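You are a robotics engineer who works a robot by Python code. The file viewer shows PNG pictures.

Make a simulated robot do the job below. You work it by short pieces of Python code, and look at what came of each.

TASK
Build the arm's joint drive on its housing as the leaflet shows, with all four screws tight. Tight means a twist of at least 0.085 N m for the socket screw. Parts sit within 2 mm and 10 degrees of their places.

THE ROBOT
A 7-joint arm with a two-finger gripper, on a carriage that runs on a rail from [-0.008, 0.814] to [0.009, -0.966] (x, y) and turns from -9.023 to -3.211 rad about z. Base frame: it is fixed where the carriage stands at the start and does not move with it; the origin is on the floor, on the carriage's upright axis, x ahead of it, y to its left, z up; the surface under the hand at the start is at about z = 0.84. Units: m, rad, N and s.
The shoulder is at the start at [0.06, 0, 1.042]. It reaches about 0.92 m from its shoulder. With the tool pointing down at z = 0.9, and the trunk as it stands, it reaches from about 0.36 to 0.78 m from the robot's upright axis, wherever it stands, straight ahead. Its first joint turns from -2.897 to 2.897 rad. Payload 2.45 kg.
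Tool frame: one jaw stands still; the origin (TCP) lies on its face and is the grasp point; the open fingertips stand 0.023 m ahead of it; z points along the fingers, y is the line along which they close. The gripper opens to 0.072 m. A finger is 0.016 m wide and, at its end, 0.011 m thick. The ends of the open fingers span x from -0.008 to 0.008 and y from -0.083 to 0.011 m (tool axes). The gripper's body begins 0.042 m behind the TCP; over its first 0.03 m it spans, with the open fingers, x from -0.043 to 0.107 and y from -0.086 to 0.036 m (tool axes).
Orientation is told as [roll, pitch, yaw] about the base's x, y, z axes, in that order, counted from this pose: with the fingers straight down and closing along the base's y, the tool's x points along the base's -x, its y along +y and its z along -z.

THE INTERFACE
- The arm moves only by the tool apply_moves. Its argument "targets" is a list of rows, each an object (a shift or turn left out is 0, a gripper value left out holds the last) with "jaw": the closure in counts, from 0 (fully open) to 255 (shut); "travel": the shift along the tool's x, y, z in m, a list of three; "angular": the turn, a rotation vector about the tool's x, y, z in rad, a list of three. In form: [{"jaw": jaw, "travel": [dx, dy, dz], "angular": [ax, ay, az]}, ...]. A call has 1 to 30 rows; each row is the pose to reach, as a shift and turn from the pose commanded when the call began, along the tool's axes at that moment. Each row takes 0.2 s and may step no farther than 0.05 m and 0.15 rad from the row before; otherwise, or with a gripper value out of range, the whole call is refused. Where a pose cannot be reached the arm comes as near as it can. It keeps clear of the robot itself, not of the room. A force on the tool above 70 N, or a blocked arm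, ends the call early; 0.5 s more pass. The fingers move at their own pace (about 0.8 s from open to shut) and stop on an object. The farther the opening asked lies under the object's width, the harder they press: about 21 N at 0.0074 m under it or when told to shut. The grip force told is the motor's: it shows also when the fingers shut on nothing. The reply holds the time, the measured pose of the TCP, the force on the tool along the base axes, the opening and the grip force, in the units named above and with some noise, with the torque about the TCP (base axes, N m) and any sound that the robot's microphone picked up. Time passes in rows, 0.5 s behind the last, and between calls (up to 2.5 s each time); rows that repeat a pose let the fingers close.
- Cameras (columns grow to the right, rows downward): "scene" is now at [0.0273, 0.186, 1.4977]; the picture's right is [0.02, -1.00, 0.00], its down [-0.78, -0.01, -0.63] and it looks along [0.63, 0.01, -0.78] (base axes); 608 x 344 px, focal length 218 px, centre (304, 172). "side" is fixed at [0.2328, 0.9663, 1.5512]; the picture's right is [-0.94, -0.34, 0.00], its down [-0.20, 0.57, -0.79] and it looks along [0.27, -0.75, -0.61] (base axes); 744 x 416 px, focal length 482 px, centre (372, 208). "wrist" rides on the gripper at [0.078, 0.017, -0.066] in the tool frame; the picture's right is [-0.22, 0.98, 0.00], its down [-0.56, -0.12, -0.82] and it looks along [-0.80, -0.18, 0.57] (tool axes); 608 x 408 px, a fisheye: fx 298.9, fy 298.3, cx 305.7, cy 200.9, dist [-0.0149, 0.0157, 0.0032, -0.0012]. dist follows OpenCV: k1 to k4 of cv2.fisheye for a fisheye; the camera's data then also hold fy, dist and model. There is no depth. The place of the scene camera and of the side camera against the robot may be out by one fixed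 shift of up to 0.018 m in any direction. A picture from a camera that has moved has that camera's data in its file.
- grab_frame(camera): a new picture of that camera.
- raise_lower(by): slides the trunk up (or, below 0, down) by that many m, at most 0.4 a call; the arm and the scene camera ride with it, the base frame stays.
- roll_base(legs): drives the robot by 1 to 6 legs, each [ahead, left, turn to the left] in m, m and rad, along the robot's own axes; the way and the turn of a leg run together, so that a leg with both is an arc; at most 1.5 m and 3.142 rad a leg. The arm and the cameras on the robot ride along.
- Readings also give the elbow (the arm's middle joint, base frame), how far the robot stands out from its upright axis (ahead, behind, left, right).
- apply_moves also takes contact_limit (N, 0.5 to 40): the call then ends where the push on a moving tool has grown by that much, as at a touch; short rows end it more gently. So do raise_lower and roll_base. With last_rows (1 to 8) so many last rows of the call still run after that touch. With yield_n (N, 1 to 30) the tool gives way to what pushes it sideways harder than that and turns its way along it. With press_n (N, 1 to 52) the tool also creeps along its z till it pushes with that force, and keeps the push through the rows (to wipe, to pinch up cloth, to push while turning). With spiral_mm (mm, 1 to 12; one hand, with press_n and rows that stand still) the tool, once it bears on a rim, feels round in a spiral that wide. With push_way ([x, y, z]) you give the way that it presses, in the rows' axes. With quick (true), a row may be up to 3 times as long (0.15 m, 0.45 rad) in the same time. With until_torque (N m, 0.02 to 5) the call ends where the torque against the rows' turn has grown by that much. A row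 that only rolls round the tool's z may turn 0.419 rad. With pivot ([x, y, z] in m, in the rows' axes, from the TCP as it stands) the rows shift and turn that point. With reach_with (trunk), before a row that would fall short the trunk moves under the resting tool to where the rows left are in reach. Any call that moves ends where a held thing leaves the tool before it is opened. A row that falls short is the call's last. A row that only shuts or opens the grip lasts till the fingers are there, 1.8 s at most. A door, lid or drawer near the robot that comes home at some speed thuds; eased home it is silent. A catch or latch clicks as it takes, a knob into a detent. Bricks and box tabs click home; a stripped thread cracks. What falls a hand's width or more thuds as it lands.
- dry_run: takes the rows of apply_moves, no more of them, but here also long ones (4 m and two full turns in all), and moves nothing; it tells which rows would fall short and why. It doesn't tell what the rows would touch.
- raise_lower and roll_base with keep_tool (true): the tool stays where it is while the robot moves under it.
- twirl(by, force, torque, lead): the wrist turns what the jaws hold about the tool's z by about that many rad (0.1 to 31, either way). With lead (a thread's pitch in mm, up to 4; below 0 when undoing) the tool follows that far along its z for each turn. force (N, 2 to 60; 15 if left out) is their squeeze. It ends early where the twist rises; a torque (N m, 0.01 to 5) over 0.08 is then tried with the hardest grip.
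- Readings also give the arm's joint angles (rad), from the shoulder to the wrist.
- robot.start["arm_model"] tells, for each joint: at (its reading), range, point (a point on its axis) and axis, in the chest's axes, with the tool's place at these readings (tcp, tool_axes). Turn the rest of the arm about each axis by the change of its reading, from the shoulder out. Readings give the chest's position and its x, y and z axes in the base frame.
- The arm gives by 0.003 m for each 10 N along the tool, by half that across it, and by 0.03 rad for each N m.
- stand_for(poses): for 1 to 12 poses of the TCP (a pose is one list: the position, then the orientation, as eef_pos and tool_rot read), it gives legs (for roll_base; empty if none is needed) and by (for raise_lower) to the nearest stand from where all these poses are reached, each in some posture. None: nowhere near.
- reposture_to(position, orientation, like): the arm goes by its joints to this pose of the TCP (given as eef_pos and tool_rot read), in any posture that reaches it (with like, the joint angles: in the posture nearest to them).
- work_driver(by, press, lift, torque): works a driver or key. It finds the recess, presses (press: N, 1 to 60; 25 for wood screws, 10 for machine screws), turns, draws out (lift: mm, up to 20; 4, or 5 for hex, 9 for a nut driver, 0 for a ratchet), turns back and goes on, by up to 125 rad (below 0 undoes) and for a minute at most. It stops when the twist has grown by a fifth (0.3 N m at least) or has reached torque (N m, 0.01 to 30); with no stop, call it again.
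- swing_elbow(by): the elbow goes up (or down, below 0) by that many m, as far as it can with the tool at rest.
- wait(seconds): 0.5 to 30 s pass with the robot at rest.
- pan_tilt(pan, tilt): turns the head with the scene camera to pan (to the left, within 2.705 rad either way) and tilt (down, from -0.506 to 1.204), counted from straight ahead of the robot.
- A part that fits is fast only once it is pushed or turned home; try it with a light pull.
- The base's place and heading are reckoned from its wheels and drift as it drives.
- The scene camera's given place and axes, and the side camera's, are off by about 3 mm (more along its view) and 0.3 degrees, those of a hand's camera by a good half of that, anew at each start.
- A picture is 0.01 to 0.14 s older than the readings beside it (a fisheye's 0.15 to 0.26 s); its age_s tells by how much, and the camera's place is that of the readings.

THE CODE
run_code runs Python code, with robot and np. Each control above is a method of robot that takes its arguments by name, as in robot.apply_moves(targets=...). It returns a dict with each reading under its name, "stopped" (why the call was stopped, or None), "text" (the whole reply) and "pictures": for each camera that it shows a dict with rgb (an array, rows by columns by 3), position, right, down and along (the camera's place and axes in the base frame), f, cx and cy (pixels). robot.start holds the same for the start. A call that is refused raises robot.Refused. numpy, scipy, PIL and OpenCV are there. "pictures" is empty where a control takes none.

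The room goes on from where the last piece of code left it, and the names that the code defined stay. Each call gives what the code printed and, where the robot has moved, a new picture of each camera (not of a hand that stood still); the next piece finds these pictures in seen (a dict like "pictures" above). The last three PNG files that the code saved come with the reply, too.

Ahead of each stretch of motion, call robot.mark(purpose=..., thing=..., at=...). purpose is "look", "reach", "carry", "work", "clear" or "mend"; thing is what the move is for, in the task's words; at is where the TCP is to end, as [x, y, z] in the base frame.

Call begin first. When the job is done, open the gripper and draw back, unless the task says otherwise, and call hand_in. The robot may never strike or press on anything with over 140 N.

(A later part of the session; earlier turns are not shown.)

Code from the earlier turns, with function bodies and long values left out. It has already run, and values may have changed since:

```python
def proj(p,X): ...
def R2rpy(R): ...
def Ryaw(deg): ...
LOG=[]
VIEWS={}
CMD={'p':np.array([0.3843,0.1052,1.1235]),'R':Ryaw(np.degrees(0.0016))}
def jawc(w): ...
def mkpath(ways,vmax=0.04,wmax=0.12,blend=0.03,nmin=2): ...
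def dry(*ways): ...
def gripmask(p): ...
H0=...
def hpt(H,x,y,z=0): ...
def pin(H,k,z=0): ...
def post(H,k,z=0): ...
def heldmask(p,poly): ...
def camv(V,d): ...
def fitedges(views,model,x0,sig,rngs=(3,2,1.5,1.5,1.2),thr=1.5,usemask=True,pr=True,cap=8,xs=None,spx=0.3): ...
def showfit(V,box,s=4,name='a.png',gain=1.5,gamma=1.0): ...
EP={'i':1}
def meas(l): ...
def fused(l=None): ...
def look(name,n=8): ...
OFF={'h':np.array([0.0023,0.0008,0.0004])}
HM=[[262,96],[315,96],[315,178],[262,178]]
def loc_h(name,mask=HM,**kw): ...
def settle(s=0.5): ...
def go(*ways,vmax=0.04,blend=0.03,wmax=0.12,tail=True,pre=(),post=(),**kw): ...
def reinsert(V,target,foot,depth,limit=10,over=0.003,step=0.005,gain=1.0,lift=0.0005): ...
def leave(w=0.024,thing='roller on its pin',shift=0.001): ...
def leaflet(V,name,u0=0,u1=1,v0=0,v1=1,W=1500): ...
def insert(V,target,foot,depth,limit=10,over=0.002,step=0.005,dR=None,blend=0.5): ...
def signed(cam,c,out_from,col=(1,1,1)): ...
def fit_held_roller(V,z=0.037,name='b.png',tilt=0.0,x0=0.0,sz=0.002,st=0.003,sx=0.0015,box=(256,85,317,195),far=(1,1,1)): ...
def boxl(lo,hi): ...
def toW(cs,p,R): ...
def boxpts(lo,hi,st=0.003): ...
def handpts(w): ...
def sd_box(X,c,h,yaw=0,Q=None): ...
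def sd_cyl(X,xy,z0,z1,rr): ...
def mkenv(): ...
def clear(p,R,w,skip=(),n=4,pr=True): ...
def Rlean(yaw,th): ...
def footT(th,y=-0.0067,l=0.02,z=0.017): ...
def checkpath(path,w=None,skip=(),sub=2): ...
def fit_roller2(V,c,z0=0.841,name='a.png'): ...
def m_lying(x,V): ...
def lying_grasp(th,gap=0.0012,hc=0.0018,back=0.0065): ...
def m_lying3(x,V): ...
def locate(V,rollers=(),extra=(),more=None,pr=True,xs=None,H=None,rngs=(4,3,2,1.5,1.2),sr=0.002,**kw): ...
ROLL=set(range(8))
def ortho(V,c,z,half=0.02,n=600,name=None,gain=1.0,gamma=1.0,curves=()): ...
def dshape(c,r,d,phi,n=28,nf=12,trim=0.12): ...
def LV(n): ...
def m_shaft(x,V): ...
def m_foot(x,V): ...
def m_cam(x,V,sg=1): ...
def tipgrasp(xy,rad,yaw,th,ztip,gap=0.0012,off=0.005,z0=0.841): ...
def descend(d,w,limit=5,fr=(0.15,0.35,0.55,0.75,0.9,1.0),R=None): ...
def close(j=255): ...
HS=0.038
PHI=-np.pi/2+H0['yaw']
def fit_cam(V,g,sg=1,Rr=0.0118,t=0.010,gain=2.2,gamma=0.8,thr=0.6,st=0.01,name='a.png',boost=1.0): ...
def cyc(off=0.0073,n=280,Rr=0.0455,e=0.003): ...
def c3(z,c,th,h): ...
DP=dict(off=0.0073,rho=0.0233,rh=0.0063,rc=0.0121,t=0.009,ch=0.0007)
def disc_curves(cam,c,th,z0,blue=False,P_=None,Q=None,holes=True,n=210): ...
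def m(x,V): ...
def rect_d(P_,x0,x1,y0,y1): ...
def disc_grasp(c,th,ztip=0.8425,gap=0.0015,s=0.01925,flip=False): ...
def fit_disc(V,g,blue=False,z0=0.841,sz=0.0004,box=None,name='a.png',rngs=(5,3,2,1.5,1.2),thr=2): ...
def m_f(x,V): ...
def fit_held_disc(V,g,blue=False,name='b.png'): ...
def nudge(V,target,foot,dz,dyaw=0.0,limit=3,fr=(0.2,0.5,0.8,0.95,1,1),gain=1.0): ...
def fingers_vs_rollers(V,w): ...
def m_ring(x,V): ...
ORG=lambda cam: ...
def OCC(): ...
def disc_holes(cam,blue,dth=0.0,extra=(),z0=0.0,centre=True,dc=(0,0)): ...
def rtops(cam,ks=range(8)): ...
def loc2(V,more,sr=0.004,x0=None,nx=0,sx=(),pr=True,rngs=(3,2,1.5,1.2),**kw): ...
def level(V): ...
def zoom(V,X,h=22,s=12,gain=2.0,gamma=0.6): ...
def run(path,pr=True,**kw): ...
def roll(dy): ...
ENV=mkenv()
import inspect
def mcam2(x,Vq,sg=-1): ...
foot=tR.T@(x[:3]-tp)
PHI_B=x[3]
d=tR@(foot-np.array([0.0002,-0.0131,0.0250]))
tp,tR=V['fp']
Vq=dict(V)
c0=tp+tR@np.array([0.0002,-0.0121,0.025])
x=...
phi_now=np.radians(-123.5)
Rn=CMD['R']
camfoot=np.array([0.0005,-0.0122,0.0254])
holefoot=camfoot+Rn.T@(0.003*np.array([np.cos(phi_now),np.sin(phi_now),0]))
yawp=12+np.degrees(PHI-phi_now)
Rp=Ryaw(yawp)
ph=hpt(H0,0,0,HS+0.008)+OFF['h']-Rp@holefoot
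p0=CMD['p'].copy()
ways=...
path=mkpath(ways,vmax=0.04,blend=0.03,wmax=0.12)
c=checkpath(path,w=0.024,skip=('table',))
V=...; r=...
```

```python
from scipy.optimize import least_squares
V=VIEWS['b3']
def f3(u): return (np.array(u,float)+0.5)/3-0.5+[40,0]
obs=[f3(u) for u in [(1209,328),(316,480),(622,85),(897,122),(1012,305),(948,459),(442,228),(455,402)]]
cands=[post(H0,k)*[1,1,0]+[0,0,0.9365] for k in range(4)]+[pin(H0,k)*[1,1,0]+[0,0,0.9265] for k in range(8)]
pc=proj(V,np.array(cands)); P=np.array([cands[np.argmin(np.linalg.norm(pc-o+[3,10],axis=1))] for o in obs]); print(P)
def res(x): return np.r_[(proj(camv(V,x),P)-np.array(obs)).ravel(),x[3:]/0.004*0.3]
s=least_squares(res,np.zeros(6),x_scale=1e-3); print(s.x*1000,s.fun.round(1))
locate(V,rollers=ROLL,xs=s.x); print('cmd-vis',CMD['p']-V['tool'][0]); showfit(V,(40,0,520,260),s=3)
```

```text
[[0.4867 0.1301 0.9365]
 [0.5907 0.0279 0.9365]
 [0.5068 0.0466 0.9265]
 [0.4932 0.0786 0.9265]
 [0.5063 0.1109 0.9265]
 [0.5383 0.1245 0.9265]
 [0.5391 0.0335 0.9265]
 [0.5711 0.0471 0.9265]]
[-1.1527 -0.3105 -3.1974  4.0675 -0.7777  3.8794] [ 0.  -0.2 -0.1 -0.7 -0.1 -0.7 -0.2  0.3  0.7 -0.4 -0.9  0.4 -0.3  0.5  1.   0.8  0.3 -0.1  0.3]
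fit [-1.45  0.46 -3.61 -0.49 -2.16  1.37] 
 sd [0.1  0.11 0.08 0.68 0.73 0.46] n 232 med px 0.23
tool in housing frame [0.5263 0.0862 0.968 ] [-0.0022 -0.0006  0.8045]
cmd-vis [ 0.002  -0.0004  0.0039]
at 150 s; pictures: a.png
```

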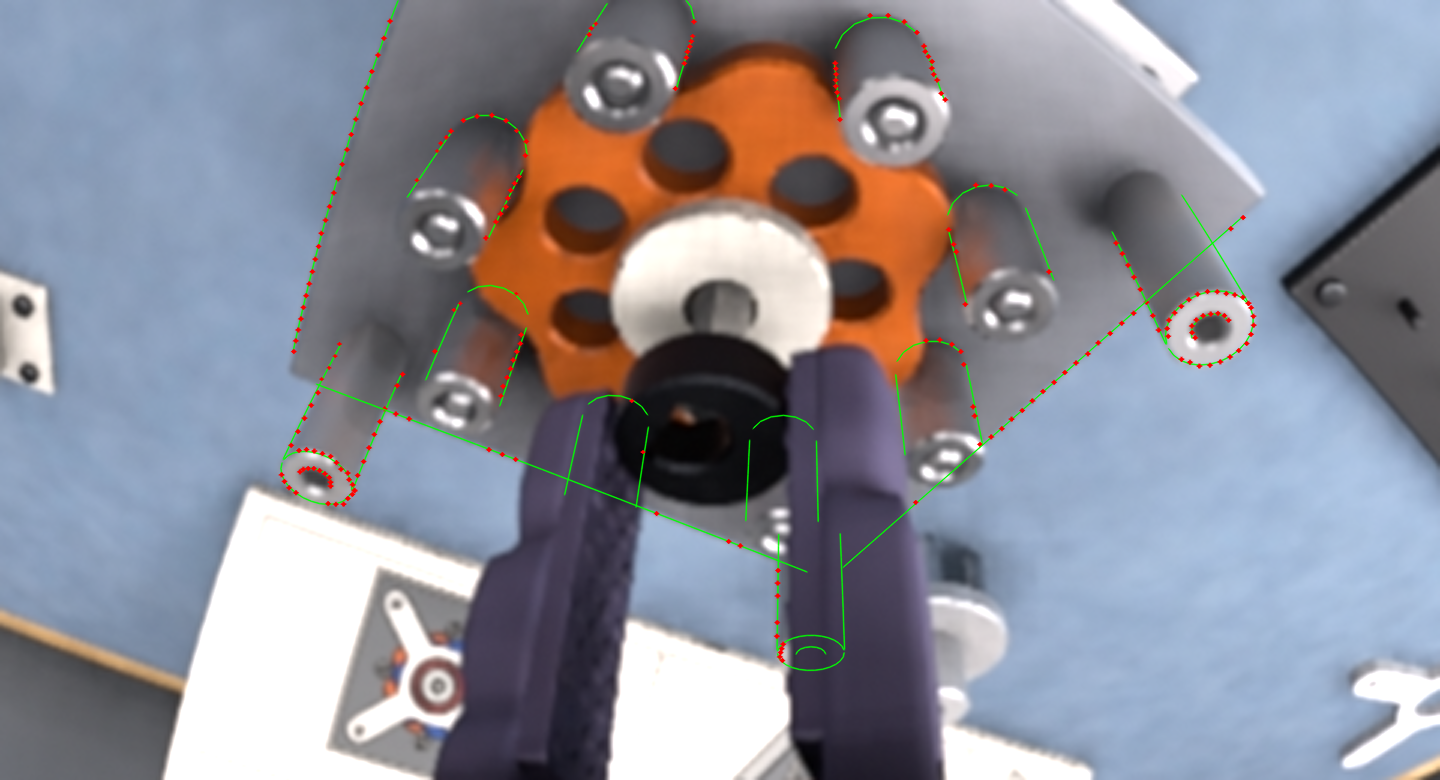

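```python
OFF['h']=np.array([0.002,-0.0004,0.0039]); OFF['d']=OFF['h'].copy()
V2=look('b3',32); heldmask(V2,HM); locate(V2,rollers=ROLL,xs=np.r_[V['loc']['position']-V['position'],0,-0.002,0.001]); V=V2
tp,tR=V['tool']; g=tp+tR@camfoot
x,hf=fit_cam(V,[*g,PHI],sg=-1,Rr=0.01178,t=0.0098,gain=1.8,gamma=0.9,thr=0.5,boost=0.5)
print(hf, CMD['p']-tp)
```

```text
b3 cmd [0.5282 0.0858 0.9719] fused [0.5276 0.0857 0.9715] [-0.0003  0.0005  0.8031]
fit [-1.49  0.62 -3.61 -1.3  -2.4   0.97] 
 sd [0.1  0.11 0.08 0.68 0.73 0.45] n 235 med px 0.22
tool in housing frame [0.5263 0.0863 0.968 ] [-0.003  -0.0002  0.8041]
fit [    2.01   -11.96    24.13 -1536.49     9.63    11.64     5.21     3.22     0.96     1.61] 
 sd [ 0.36  0.15  0.45 12.7   0.18  0.07  0.05  0.08  0.11  7.99] n 79 med px 0.16
phi -88.03445901838568 hole foot - shaft top [-0.0051 -0.0055  0.0054]
[ 0.0041 -0.0141  0.0241] [ 0.002  -0.0005  0.0039]
at 150 s; pictures: a.png
```

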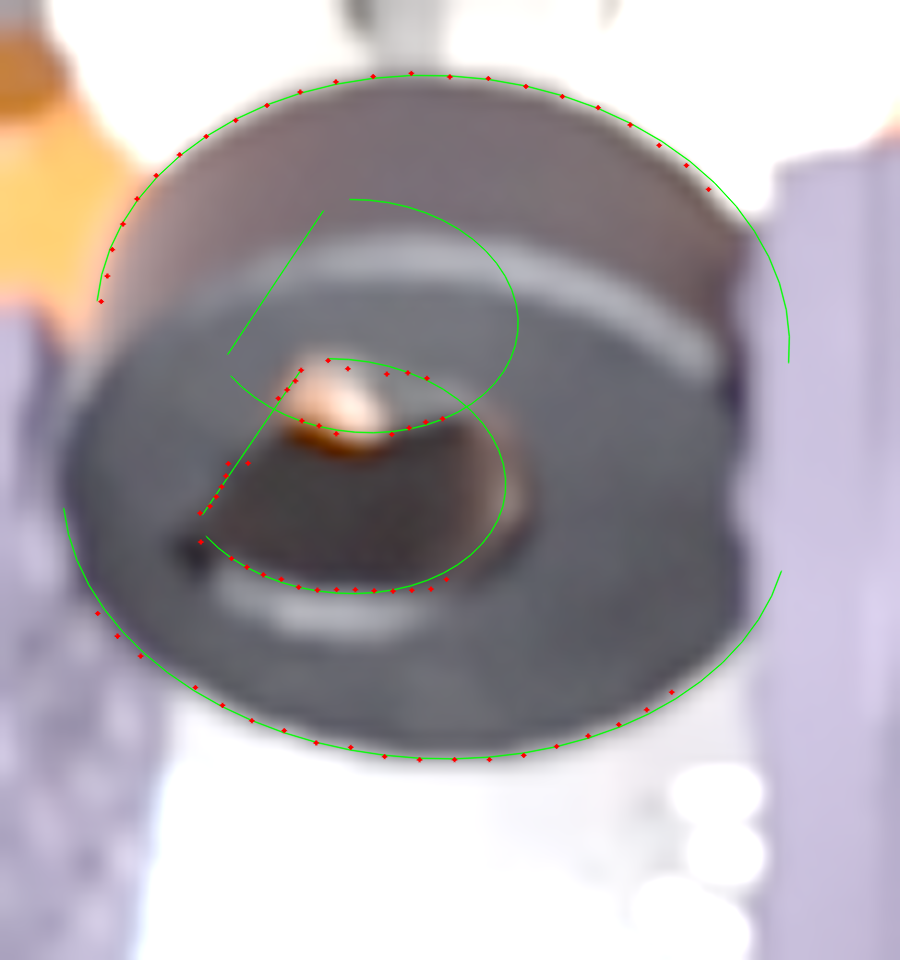

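```python
hfB=np.array([0.0037,-0.0142,0.0246])
robot.mark(purpose='carry',thing='black cam',at=list(hpt(H0,0,0,0.015)+OFF['h']-CMD['R']@hfB))
r=nudge(V,hpt(H0,0,0,HS),hfB,0.002)
settle()
V0=V; V=look('b4',32); heldmask(V,HM); locate(V,rollers=ROLL,xs=np.r_[V0['loc']['position']-V0['position'],0,-0.002,0.001]); print('cmd-vis',CMD['p']-V['tool'][0])
showfit(V,(40,0,520,260),s=3,name='b.png')
tp,tR=V['tool']; g=tp+tR@np.array([0.0015,-0.0121,0.0246])
x,hf=fit_cam(V,[*g,PHI],sg=-1,Rr=0.01178,t=0.0098,gain=1.8,gamma=0.9,thr=0.5,boost=0.5)
print(hf, tp+tR@hfB-hpt(H0,0,0,HS))
```

```text
shift [0.0047 0.0052 0.    ] gap 0.004893968450709885
t 151.3 pos [0.531, 0.0917, 0.9667] rot [-0.001, -0.001, 0.804] F [0.3, -0.2, -0.7] T [0.0, 0.05, 0.04] w 0.0233 20.6 STOP: 
t 151.8 pos [0.531, 0.0917, 0.9668] rot [-0.001, -0.001, 0.804] F [-0.7, -0.4, -0.4] T [0.01, -0.05, 0.0] w 0.0233 20.7 STOP: 
   | mean force: [-0.26, -0.14, -0.49]
b4 cmd [0.533  0.0911 0.9699] fused [0.532  0.0912 0.9699] [-0.0003 -0.      0.8041]
fit [-1.97 -0.13 -3.43 -0.99 -1.99 -0.52] 
 sd [0.09 0.11 0.08 0.64 0.72 0.44] n 225 med px 0.19
tool in housing frame [0.5302 0.091  0.9666] [-0.0024 -0.0007  0.8036]
cmd-vis [0.0028 0.0001 0.0033]
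fit [    2.09   -11.75    23.96 -1550.45     9.52    11.71     5.44     3.36     1.01     9.05] 
 sd [ 0.37  0.15  0.45 11.81  0.18  0.07  0.04  0.06  0.11  6.97] n 86 med px 0.15
phi -88.8340319802825 hole foot - shaft top [-0.0014 -0.0007  0.0041]
[ 0.0042 -0.0139  0.024 ] [-0.0008 -0.0005  0.0035]
at 152 s; pictures: scene, wrist, side, b.png, a.png
```

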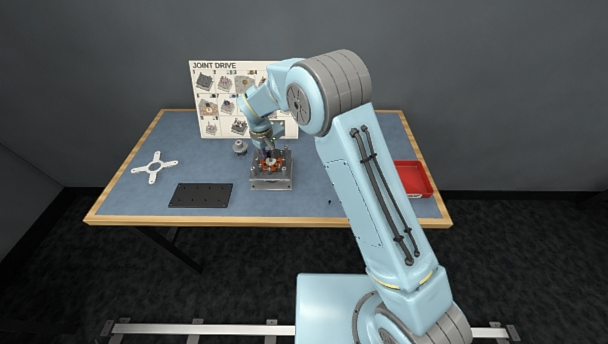

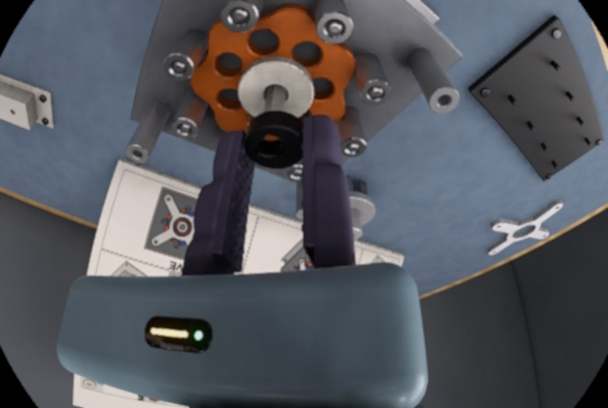

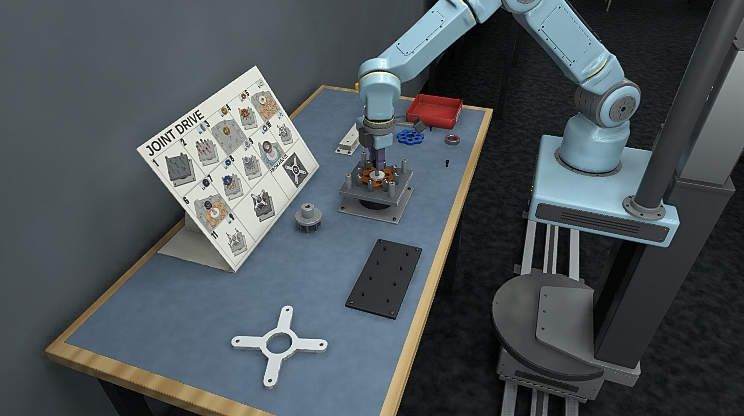

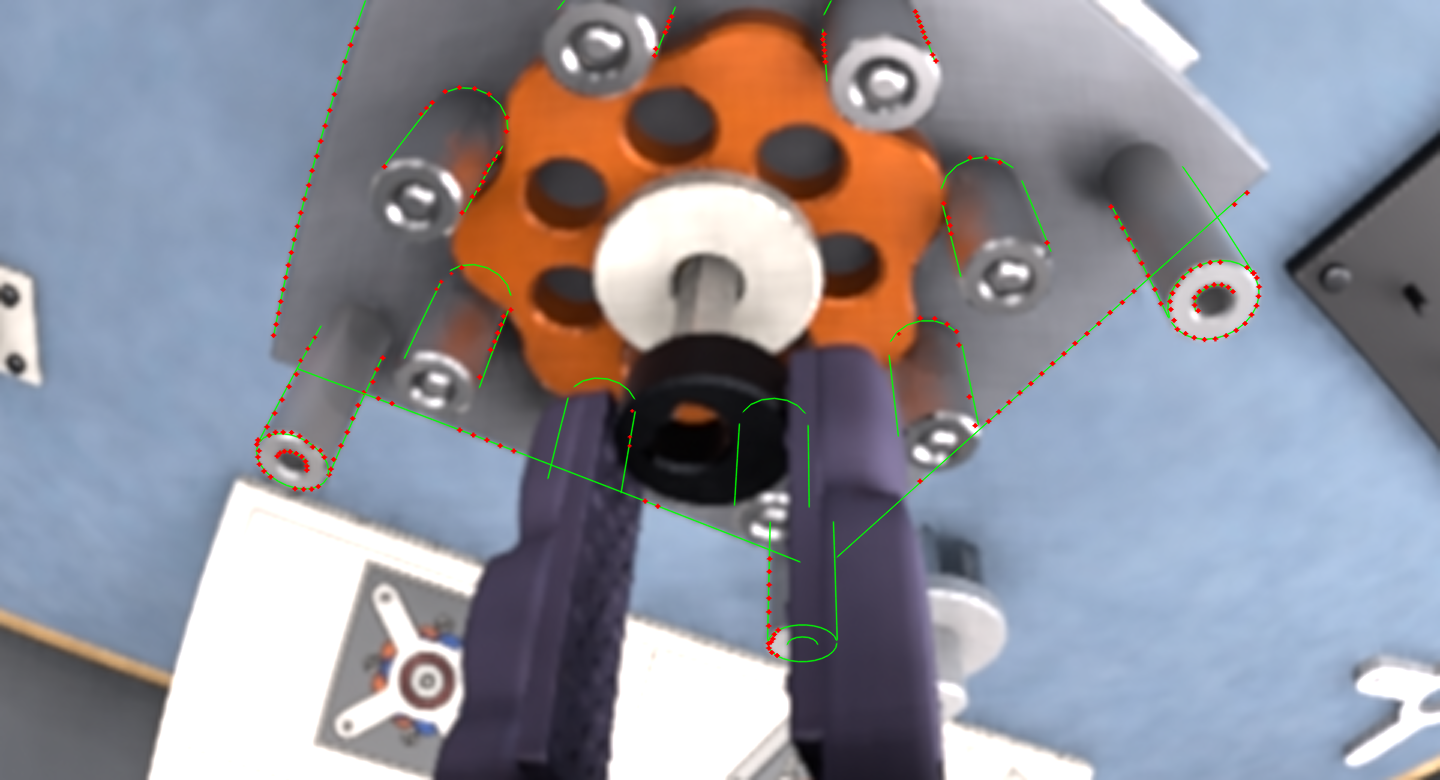

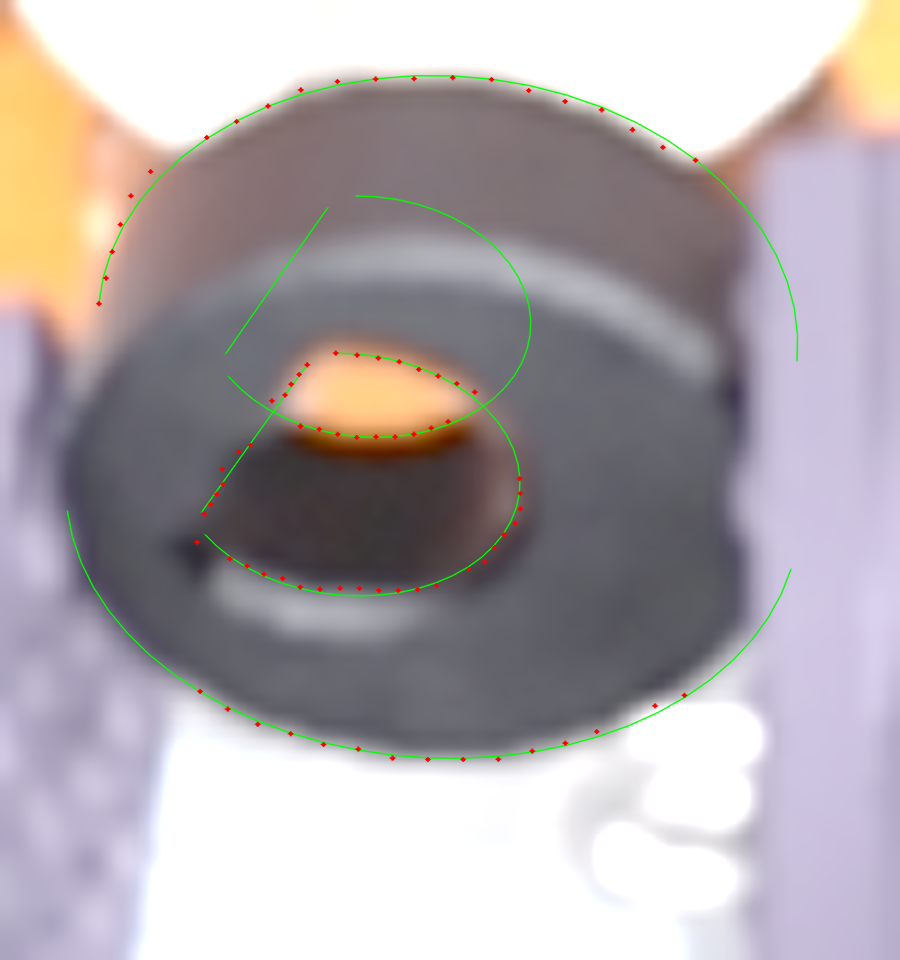

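```python
hfB=np.array([0.0040,-0.01405,0.0243])
OFF['d']=np.array([0.0025,-0.0001,0.0036])
e=insert(V,hpt(H0,0,0,HS),hfB,0.038-0.0148,limit=8,over=0.002,step=0.005,blend=0.5)
print(e, LOG[-1]['stopped'])
```

```text
shift [0.001  0.0006 0.    ] gap 0.003801026535868779
t 153.7 pos [0.5324, 0.0914, 0.9402] rot [0.0, 0.001, 0.803] F [-1.0, -0.9, 3.0] T [-0.05, 0.0, -0.04] w 0.0233 20.7 STOP: 
went 26.8 of 27.0
-0.00018575275259413715 None
at 154 s; pictures: scene, wrist, side
```

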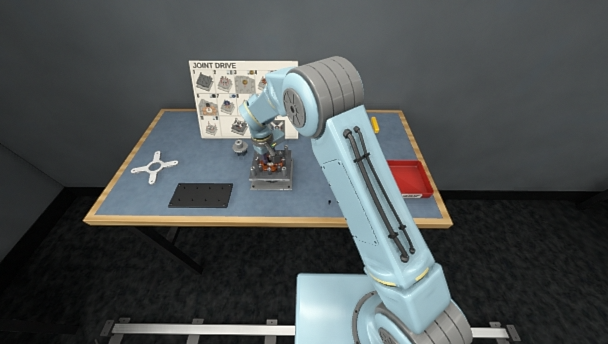

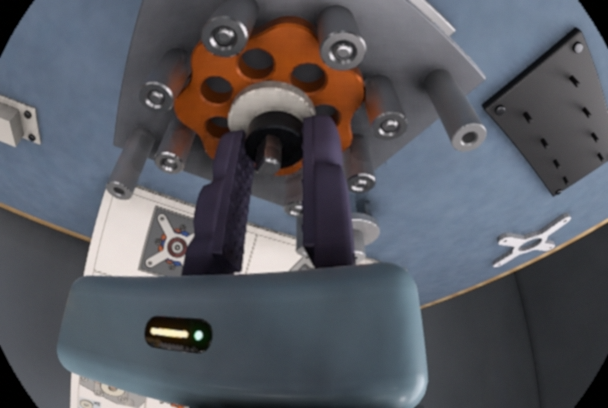

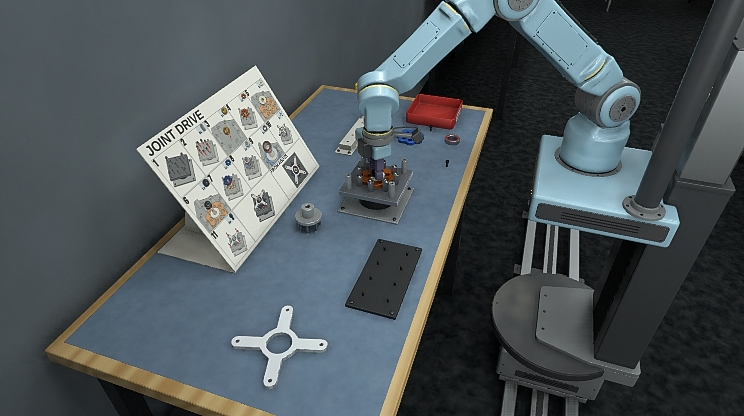

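```python
def rebase(o):
    o=np.array(o,float); CMD['p']=CMD['p']-o
    seen_=set()
    for q in LOG[EP['i']:]:
        if q.get('cmd') is not None: q['cmd']=(q['cmd'][0]-o,q['cmd'][1])
    OFF['h']=OFF['h']-o; OFF['d']=OFF['d']-o
rebase([0.0023,-0.0002,0.0036]); OFF['h'][:]=0; OFF['d'][:]=0
old=ENV; new=mkenv(); 
for k in ('r5','r6'): new.pop(k)
for k in ('block','key','tray'): new[k]=old[k]
ENV.clear() if False else None
for k in new: ENV[k]=new[k]
ENV['s1']=lambda X: sd_cyl(X,[0.4115,-0.1255],0.841,0.861,0.005)
ENV['s2']=lambda X: sd_cyl(X,[0.5015,-0.3045],0.841,0.861,0.005)
ENV['s3']=lambda X: sd_cyl(X,[0.612,-0.2615],0.841,0.861,0.005)
ENV['bearing']=lambda X: sd_cyl(X,[0.427,-0.263],0.841,0.853,0.023)
print(CMD['p'],fused(),LOG[-1]['eef_pos'])
pg,Rg,ftg=disc_grasp([0.545,-0.242],np.radians(79.4)); print(pg,ftg); clear(pg,Rg,0.072,skip=('table',))
r=leave(0.031,'black cam on the shaft',0.001)
p0=CMD['p'].copy(); ph=pg+[0,0,0.022]
ways=[(p0+[0,0,0.035],None,jawc(0.031)),(p0+[0,-0.05,0.06],Ryaw(55),jawc(0.05)),(ph+[0,0.03,0.07],Rg,0),(ph,Rg,0)]
path=mkpath(ways,vmax=0.04,blend=0.03,wmax=0.12); print(len(path)); c=checkpath(path,skip=('table','shaft'))
if c>5:
    robot.mark(purpose='reach',thing='blue disc',at=list(pg))
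    r=go(*ways); settle(); V=look('d1',16)
    xd=fit_disc(V,[0.545,-0.242,np.radians(79.4)],blue=True,sz=0.001,rngs=(7,5,3,2,1.5,1.2)); print(xd[:2],np.degrees(xd[2]),xd[3])
```

```text
[0.5316 0.0918 0.9373] [0.5313 0.0917 0.9395] [0.5324, 0.0914, 0.9402]
[ 0.5061 -0.2543  0.8655] [-0.0192 -0.0345  0.0245]
[(12.8, 'mov', 's3'), (36.0, 'fix', 's2'), (39.8, 'fix', 'bearing'), (42.7, 'cam', 'tray')]
t 154.4 pos [0.533, 0.0922, 0.9408] rot [0.0, 0.001, 0.803] F [0.1, 0.4, 0.6] T [-0.06, -0.01, -0.01] w 0.0312 0.1 STOP: 
13
path clearance (10.9, 'mov', 'pin7', 0, array([0.531, 0.093, 0.947]))
t 157.7 pos [0.509, -0.254, 0.8873] rot [0.002, 0.0, 1.388] F [-0.1, 0.7, 1.1] T [0.01, 0.01, 0.02] w 0.0716 0.1 STOP: 
t 158.2 pos [0.5091, -0.2542, 0.8873] rot [0.002, 0.0, 1.388] F [-0.6, -0.9, -0.1] T [-0.02, -0.01, 0.01] w 0.0716 0.3 STOP: 
   | mean force: [0.14, -0.14, -0.41]
d1 cmd [ 0.5061 -0.2543  0.8875] fused [ 0.5062 -0.2544  0.8873] [0.0014 0.0016 1.3875]
fit [ 544.49 -243.15 1385.58  840.28] 
 sd [0.04 0.04 0.96 0.05] n 277 med px 0.15
[ 0.5445 -0.2432] 79.38768223602267 0.8402794818071275
at 158 s; pictures: scene, wrist, side, a.png
```

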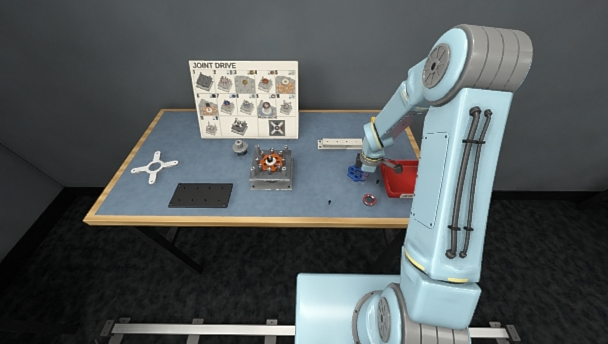

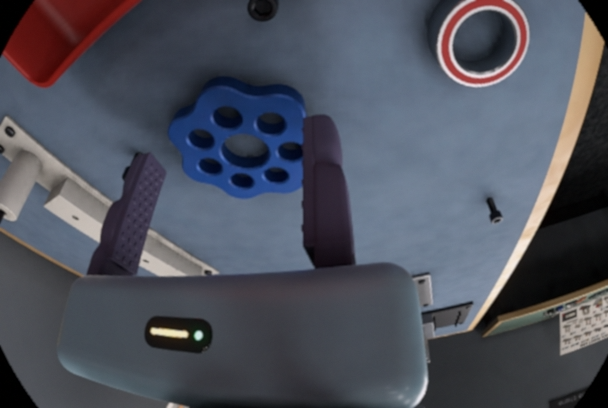

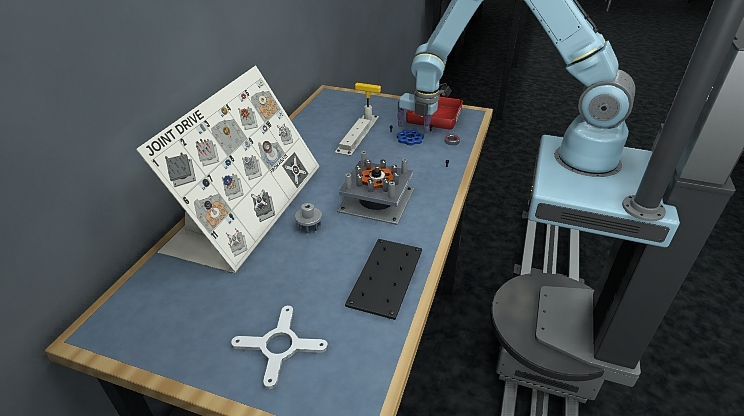

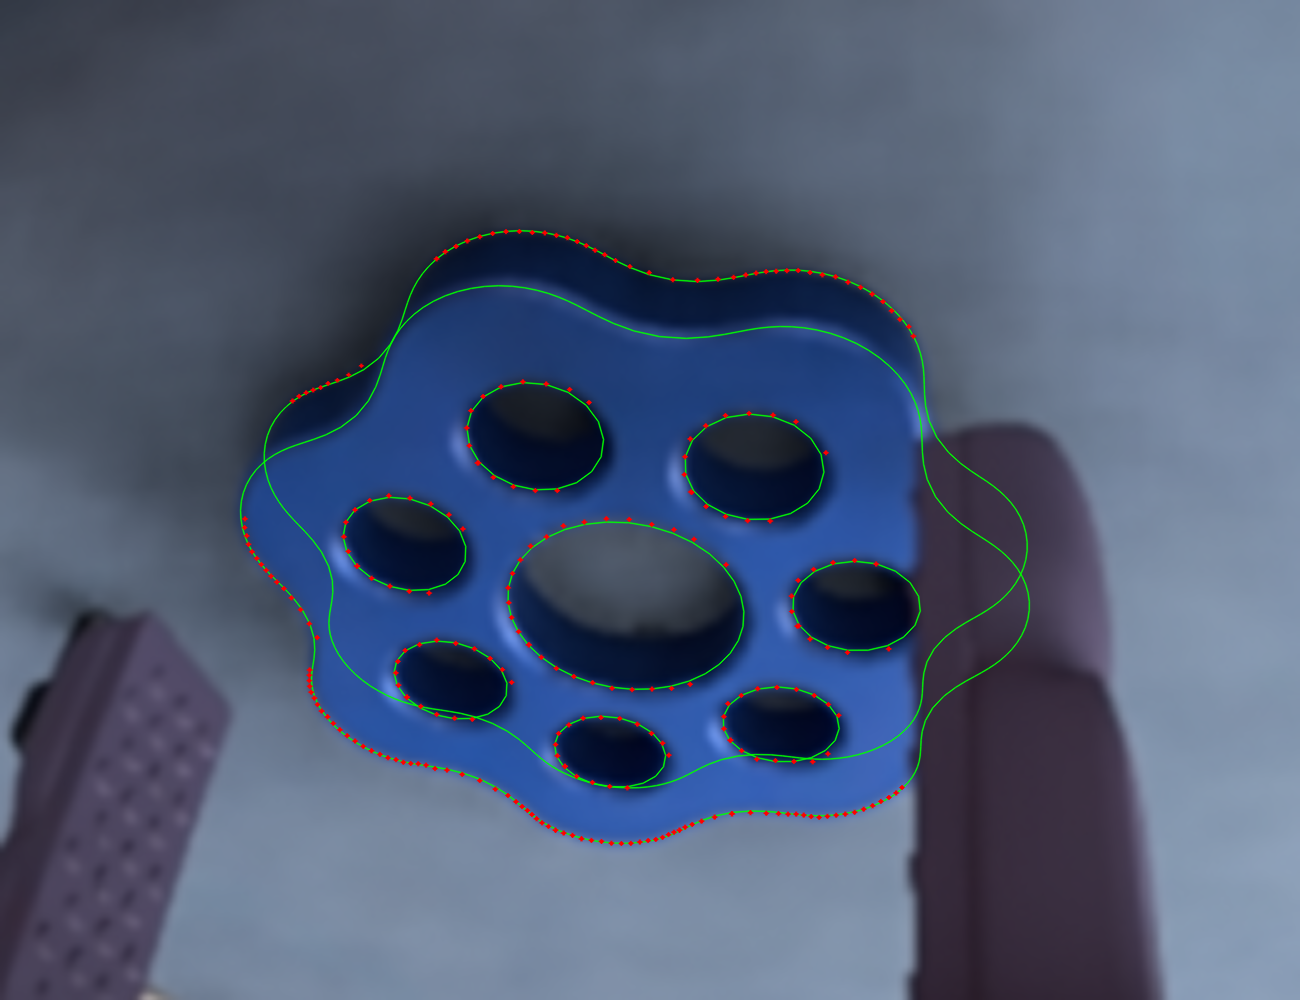

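```python
tp,tR=V['fp']; foot=tR.T@(np.r_[xd[:2],xd[3]]-tp); print(foot)
d=tR@(foot-np.array([-0.01885,-0.0364,0.0253])); print(d)
robot.mark(purpose='reach',thing='blue disc',at=list(CMD['p']+d))
r=descend(d,0.072,limit=3,fr=(0.12,0.3,0.5,0.7,0.88,1.0))
print(r['stopped'])
V=look('d2',16); xd2=fit_disc(V,[xd[0],xd[1],xd[2]],blue=True,z0=xd[3],sz=0.001); tp,tR=V['fp']; print(tR.T@(np.r_[xd2[:2],xd2[3]]-tp), np.degrees(xd2[2]-R2rpy(tR)[2]))
```

```text
[-0.0181 -0.0356  0.0469]
[-0.0009 -0.0007 -0.0216]
t 159.8 pos [0.5089, -0.254, 0.8664] rot [0.002, 0.0, 1.388] F [-0.6, 0.1, -0.1] T [-0.03, 0.0, 0.02] w 0.0716 0.1 STOP: 
None
d2 cmd [ 0.5052 -0.255   0.8659] fused [ 0.5055 -0.2546  0.8661] [0.0017 0.0016 1.3876]
fit [ 543.76 -243.4  1385.37  839.24] 
 sd [0.04 0.04 0.98 0.05] n 272 med px 0.18
[-0.018  -0.0356  0.0267] -0.12675340516890435
at 160 s; pictures: scene, wrist, side, a.png
```

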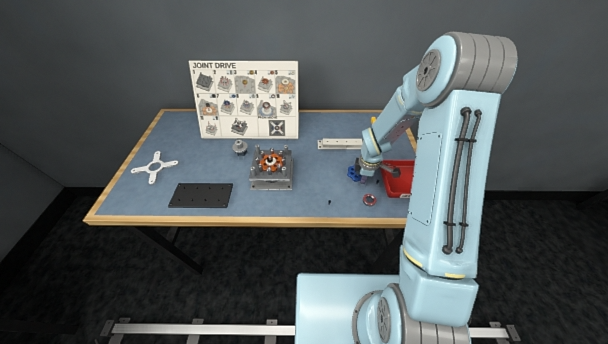

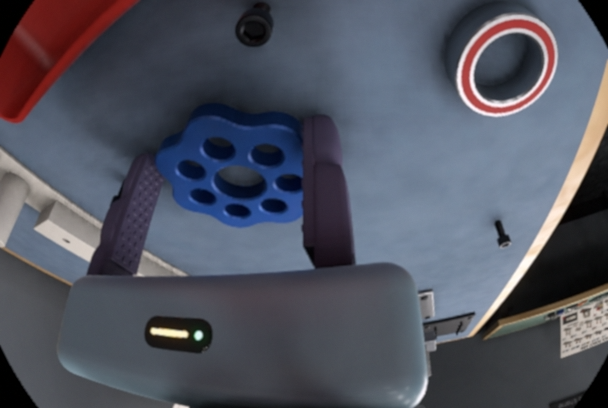

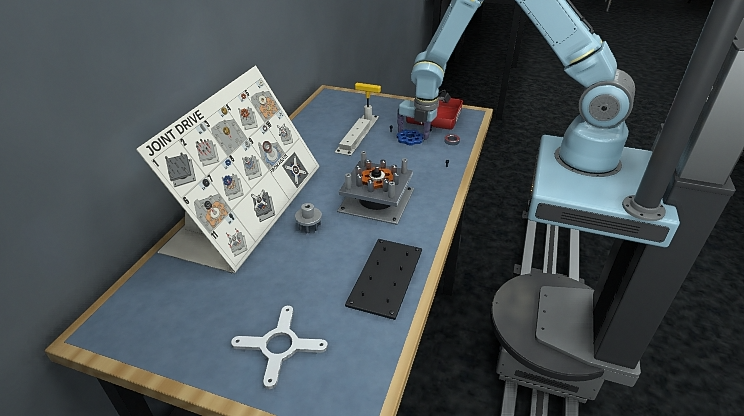

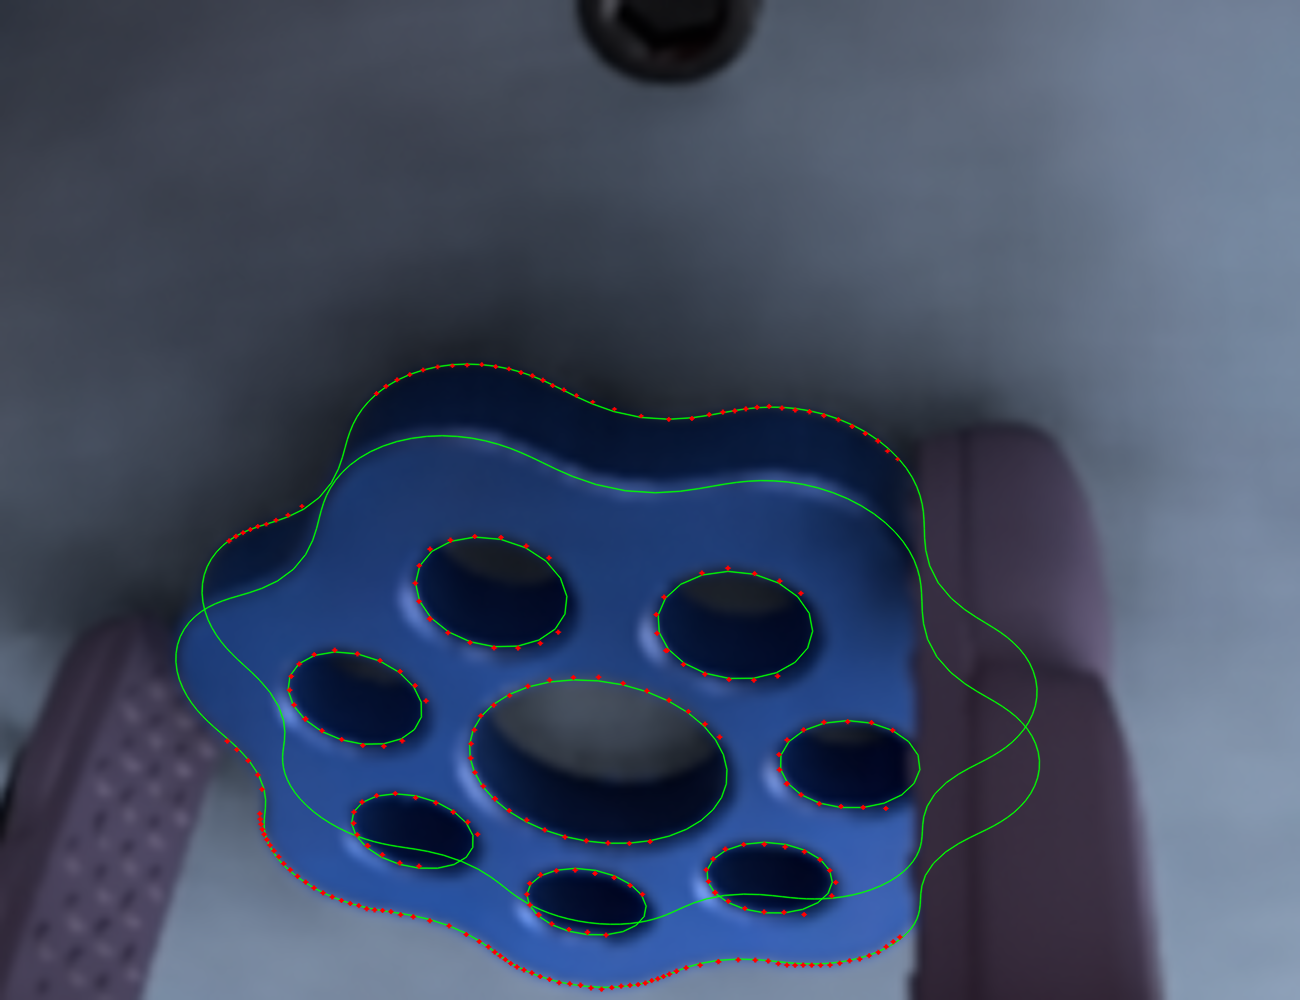

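```python
V=look('d2',16); xd2=fit_disc(V,[xd[0],xd[1],xd[2]],blue=True,z0=xd[3],sz=0.001); tp,tR=V['fp']; print(tR.T@(np.r_[xd2[:2],xd2[3]]-tp), np.degrees(xd2[2]-R2rpy(tR)[2]))
z,nr=cyc(DP['off'],2100)
for s in (0.0175,0.018,0.0185,0.01885,0.0192,0.0196):
    # half width of the disc over the finger's span
    m=(np.abs(-z.real-s-0.0004)<0.008); print(s, 2*np.abs(z.imag[m]).max()*1000)
for n in VIEWS: 
    if n.startswith('o'): print(n,end=' ')
```

```text
d2 cmd [ 0.5052 -0.255   0.8659] fused [ 0.5055 -0.2546  0.8661] [0.0017 0.0016 1.3876]
fit [ 543.76 -243.4  1385.3   839.24] 
 sd [0.04 0.04 0.98 0.05] n 270 med px 0.18
[-0.018  -0.0356  0.0267] -0.13124648096029348
0.0175 68.55656634560141
0.018 68.55656634560141
0.0185 68.55656634560141
0.01885 68.55656634560141
0.0192 68.55656634560141
0.0196 68.55656634560141
o1 o2 o3 o4 o5 o6
at 160 s; pictures: a.png
```

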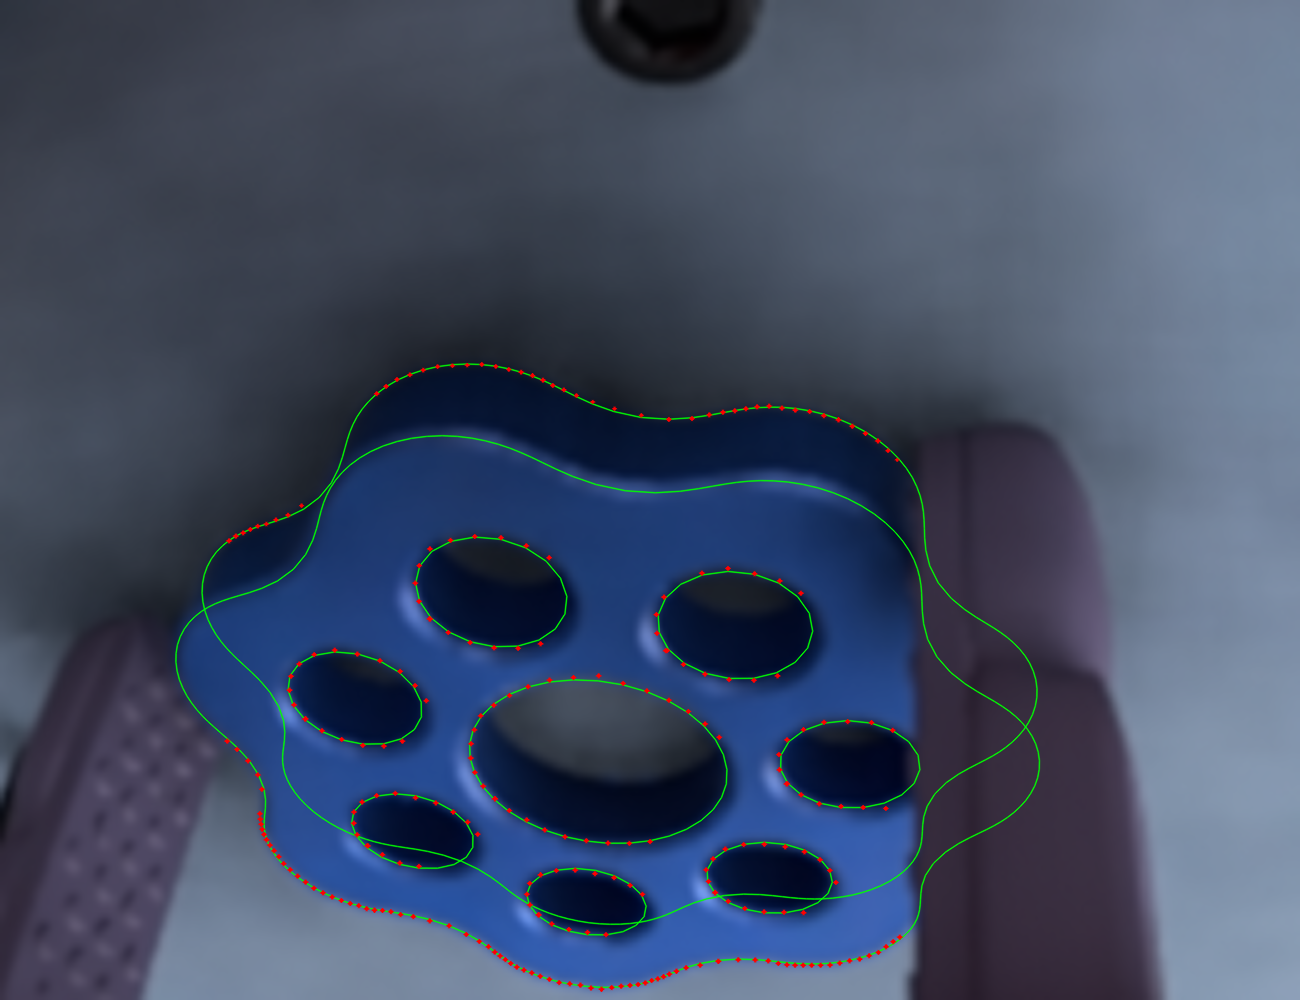

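```python
p=CMD['p']+CMD['R']@np.array([0.0008,0.0001,0.0005])
r=run([(p,CMD['R'],0),(p,CMD['R'],0),(p,CMD['R'],255),(p,CMD['R'],255),(p,CMD['R'],255)])
V=look('d3',16); ft,dth,tl=fit_held_disc(V,[-0.0188,-0.035,0.0255,0.0],blue=True); print(ft,np.degrees(dth),tl)
for n in ('o3','o4','o5'):
    try: print(n,fit_held_disc(VIEWS[n],[-0.0188,-0.035,0.0255,0.0],blue=False,name='c.png'))
    except Exception as e: print(n,e)
```

```text
t 161.1 pos [0.5082, -0.2557, 0.8662] rot [0.0, 0.0, 1.388] F [0.6, -0.4, -0.6] T [0.01, 0.04, 0.01] w 0.069 20.8 STOP: 
   | mean force: [-0.23, -0.01, 0.41]
d3 cmd [ 0.5049 -0.2557  0.8654] fused [ 0.5049 -0.2556  0.8658] [0.0002 0.0014 1.3878]
fit [ 19.58 -34.85 -15.88 -26.49   0.7   -7.15] 
 sd [0.1  0.06 1.15 0.09 1.07 1.21] n 258 med px 0.15
[-0.0196 -0.0348  0.0265] -0.9101257978272053 [ 0.0007 -0.0071]
fit [ 19.33 -34.78 -15.46 -25.73  -0.58  -1.39] 
 sd [0.09 0.06 1.19 0.08 1.12 1.15] n 280 med px 0.16
o3 (array([-0.0193, -0.0348,  0.0257]), np.float64(-0.015458160592018192), array([-0.0006, -0.0014]))
fit [ 18.98 -34.5  -20.75 -25.4   -4.87  -2.28] 
 sd [0.09 0.06 1.39 0.08 1.23 1.12] n 241 med px 0.26
o4 (array([-0.019 , -0.0345,  0.0254]), np.float64(-0.02075126684558843), array([-0.0049, -0.0023]))
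fit [ 19.07 -34.62 -19.04 -25.47  -2.99  -2.22] 
 sd [0.09 0.06 1.35 0.08 1.22 1.1 ] n 252 med px 0.25
o5 (array([-0.0191, -0.0346,  0.0255]), np.float64(-0.019037046467736407), array([-0.003 , -0.0022]))
at 161 s; pictures: scene, wrist, side, b.png, c.png
```

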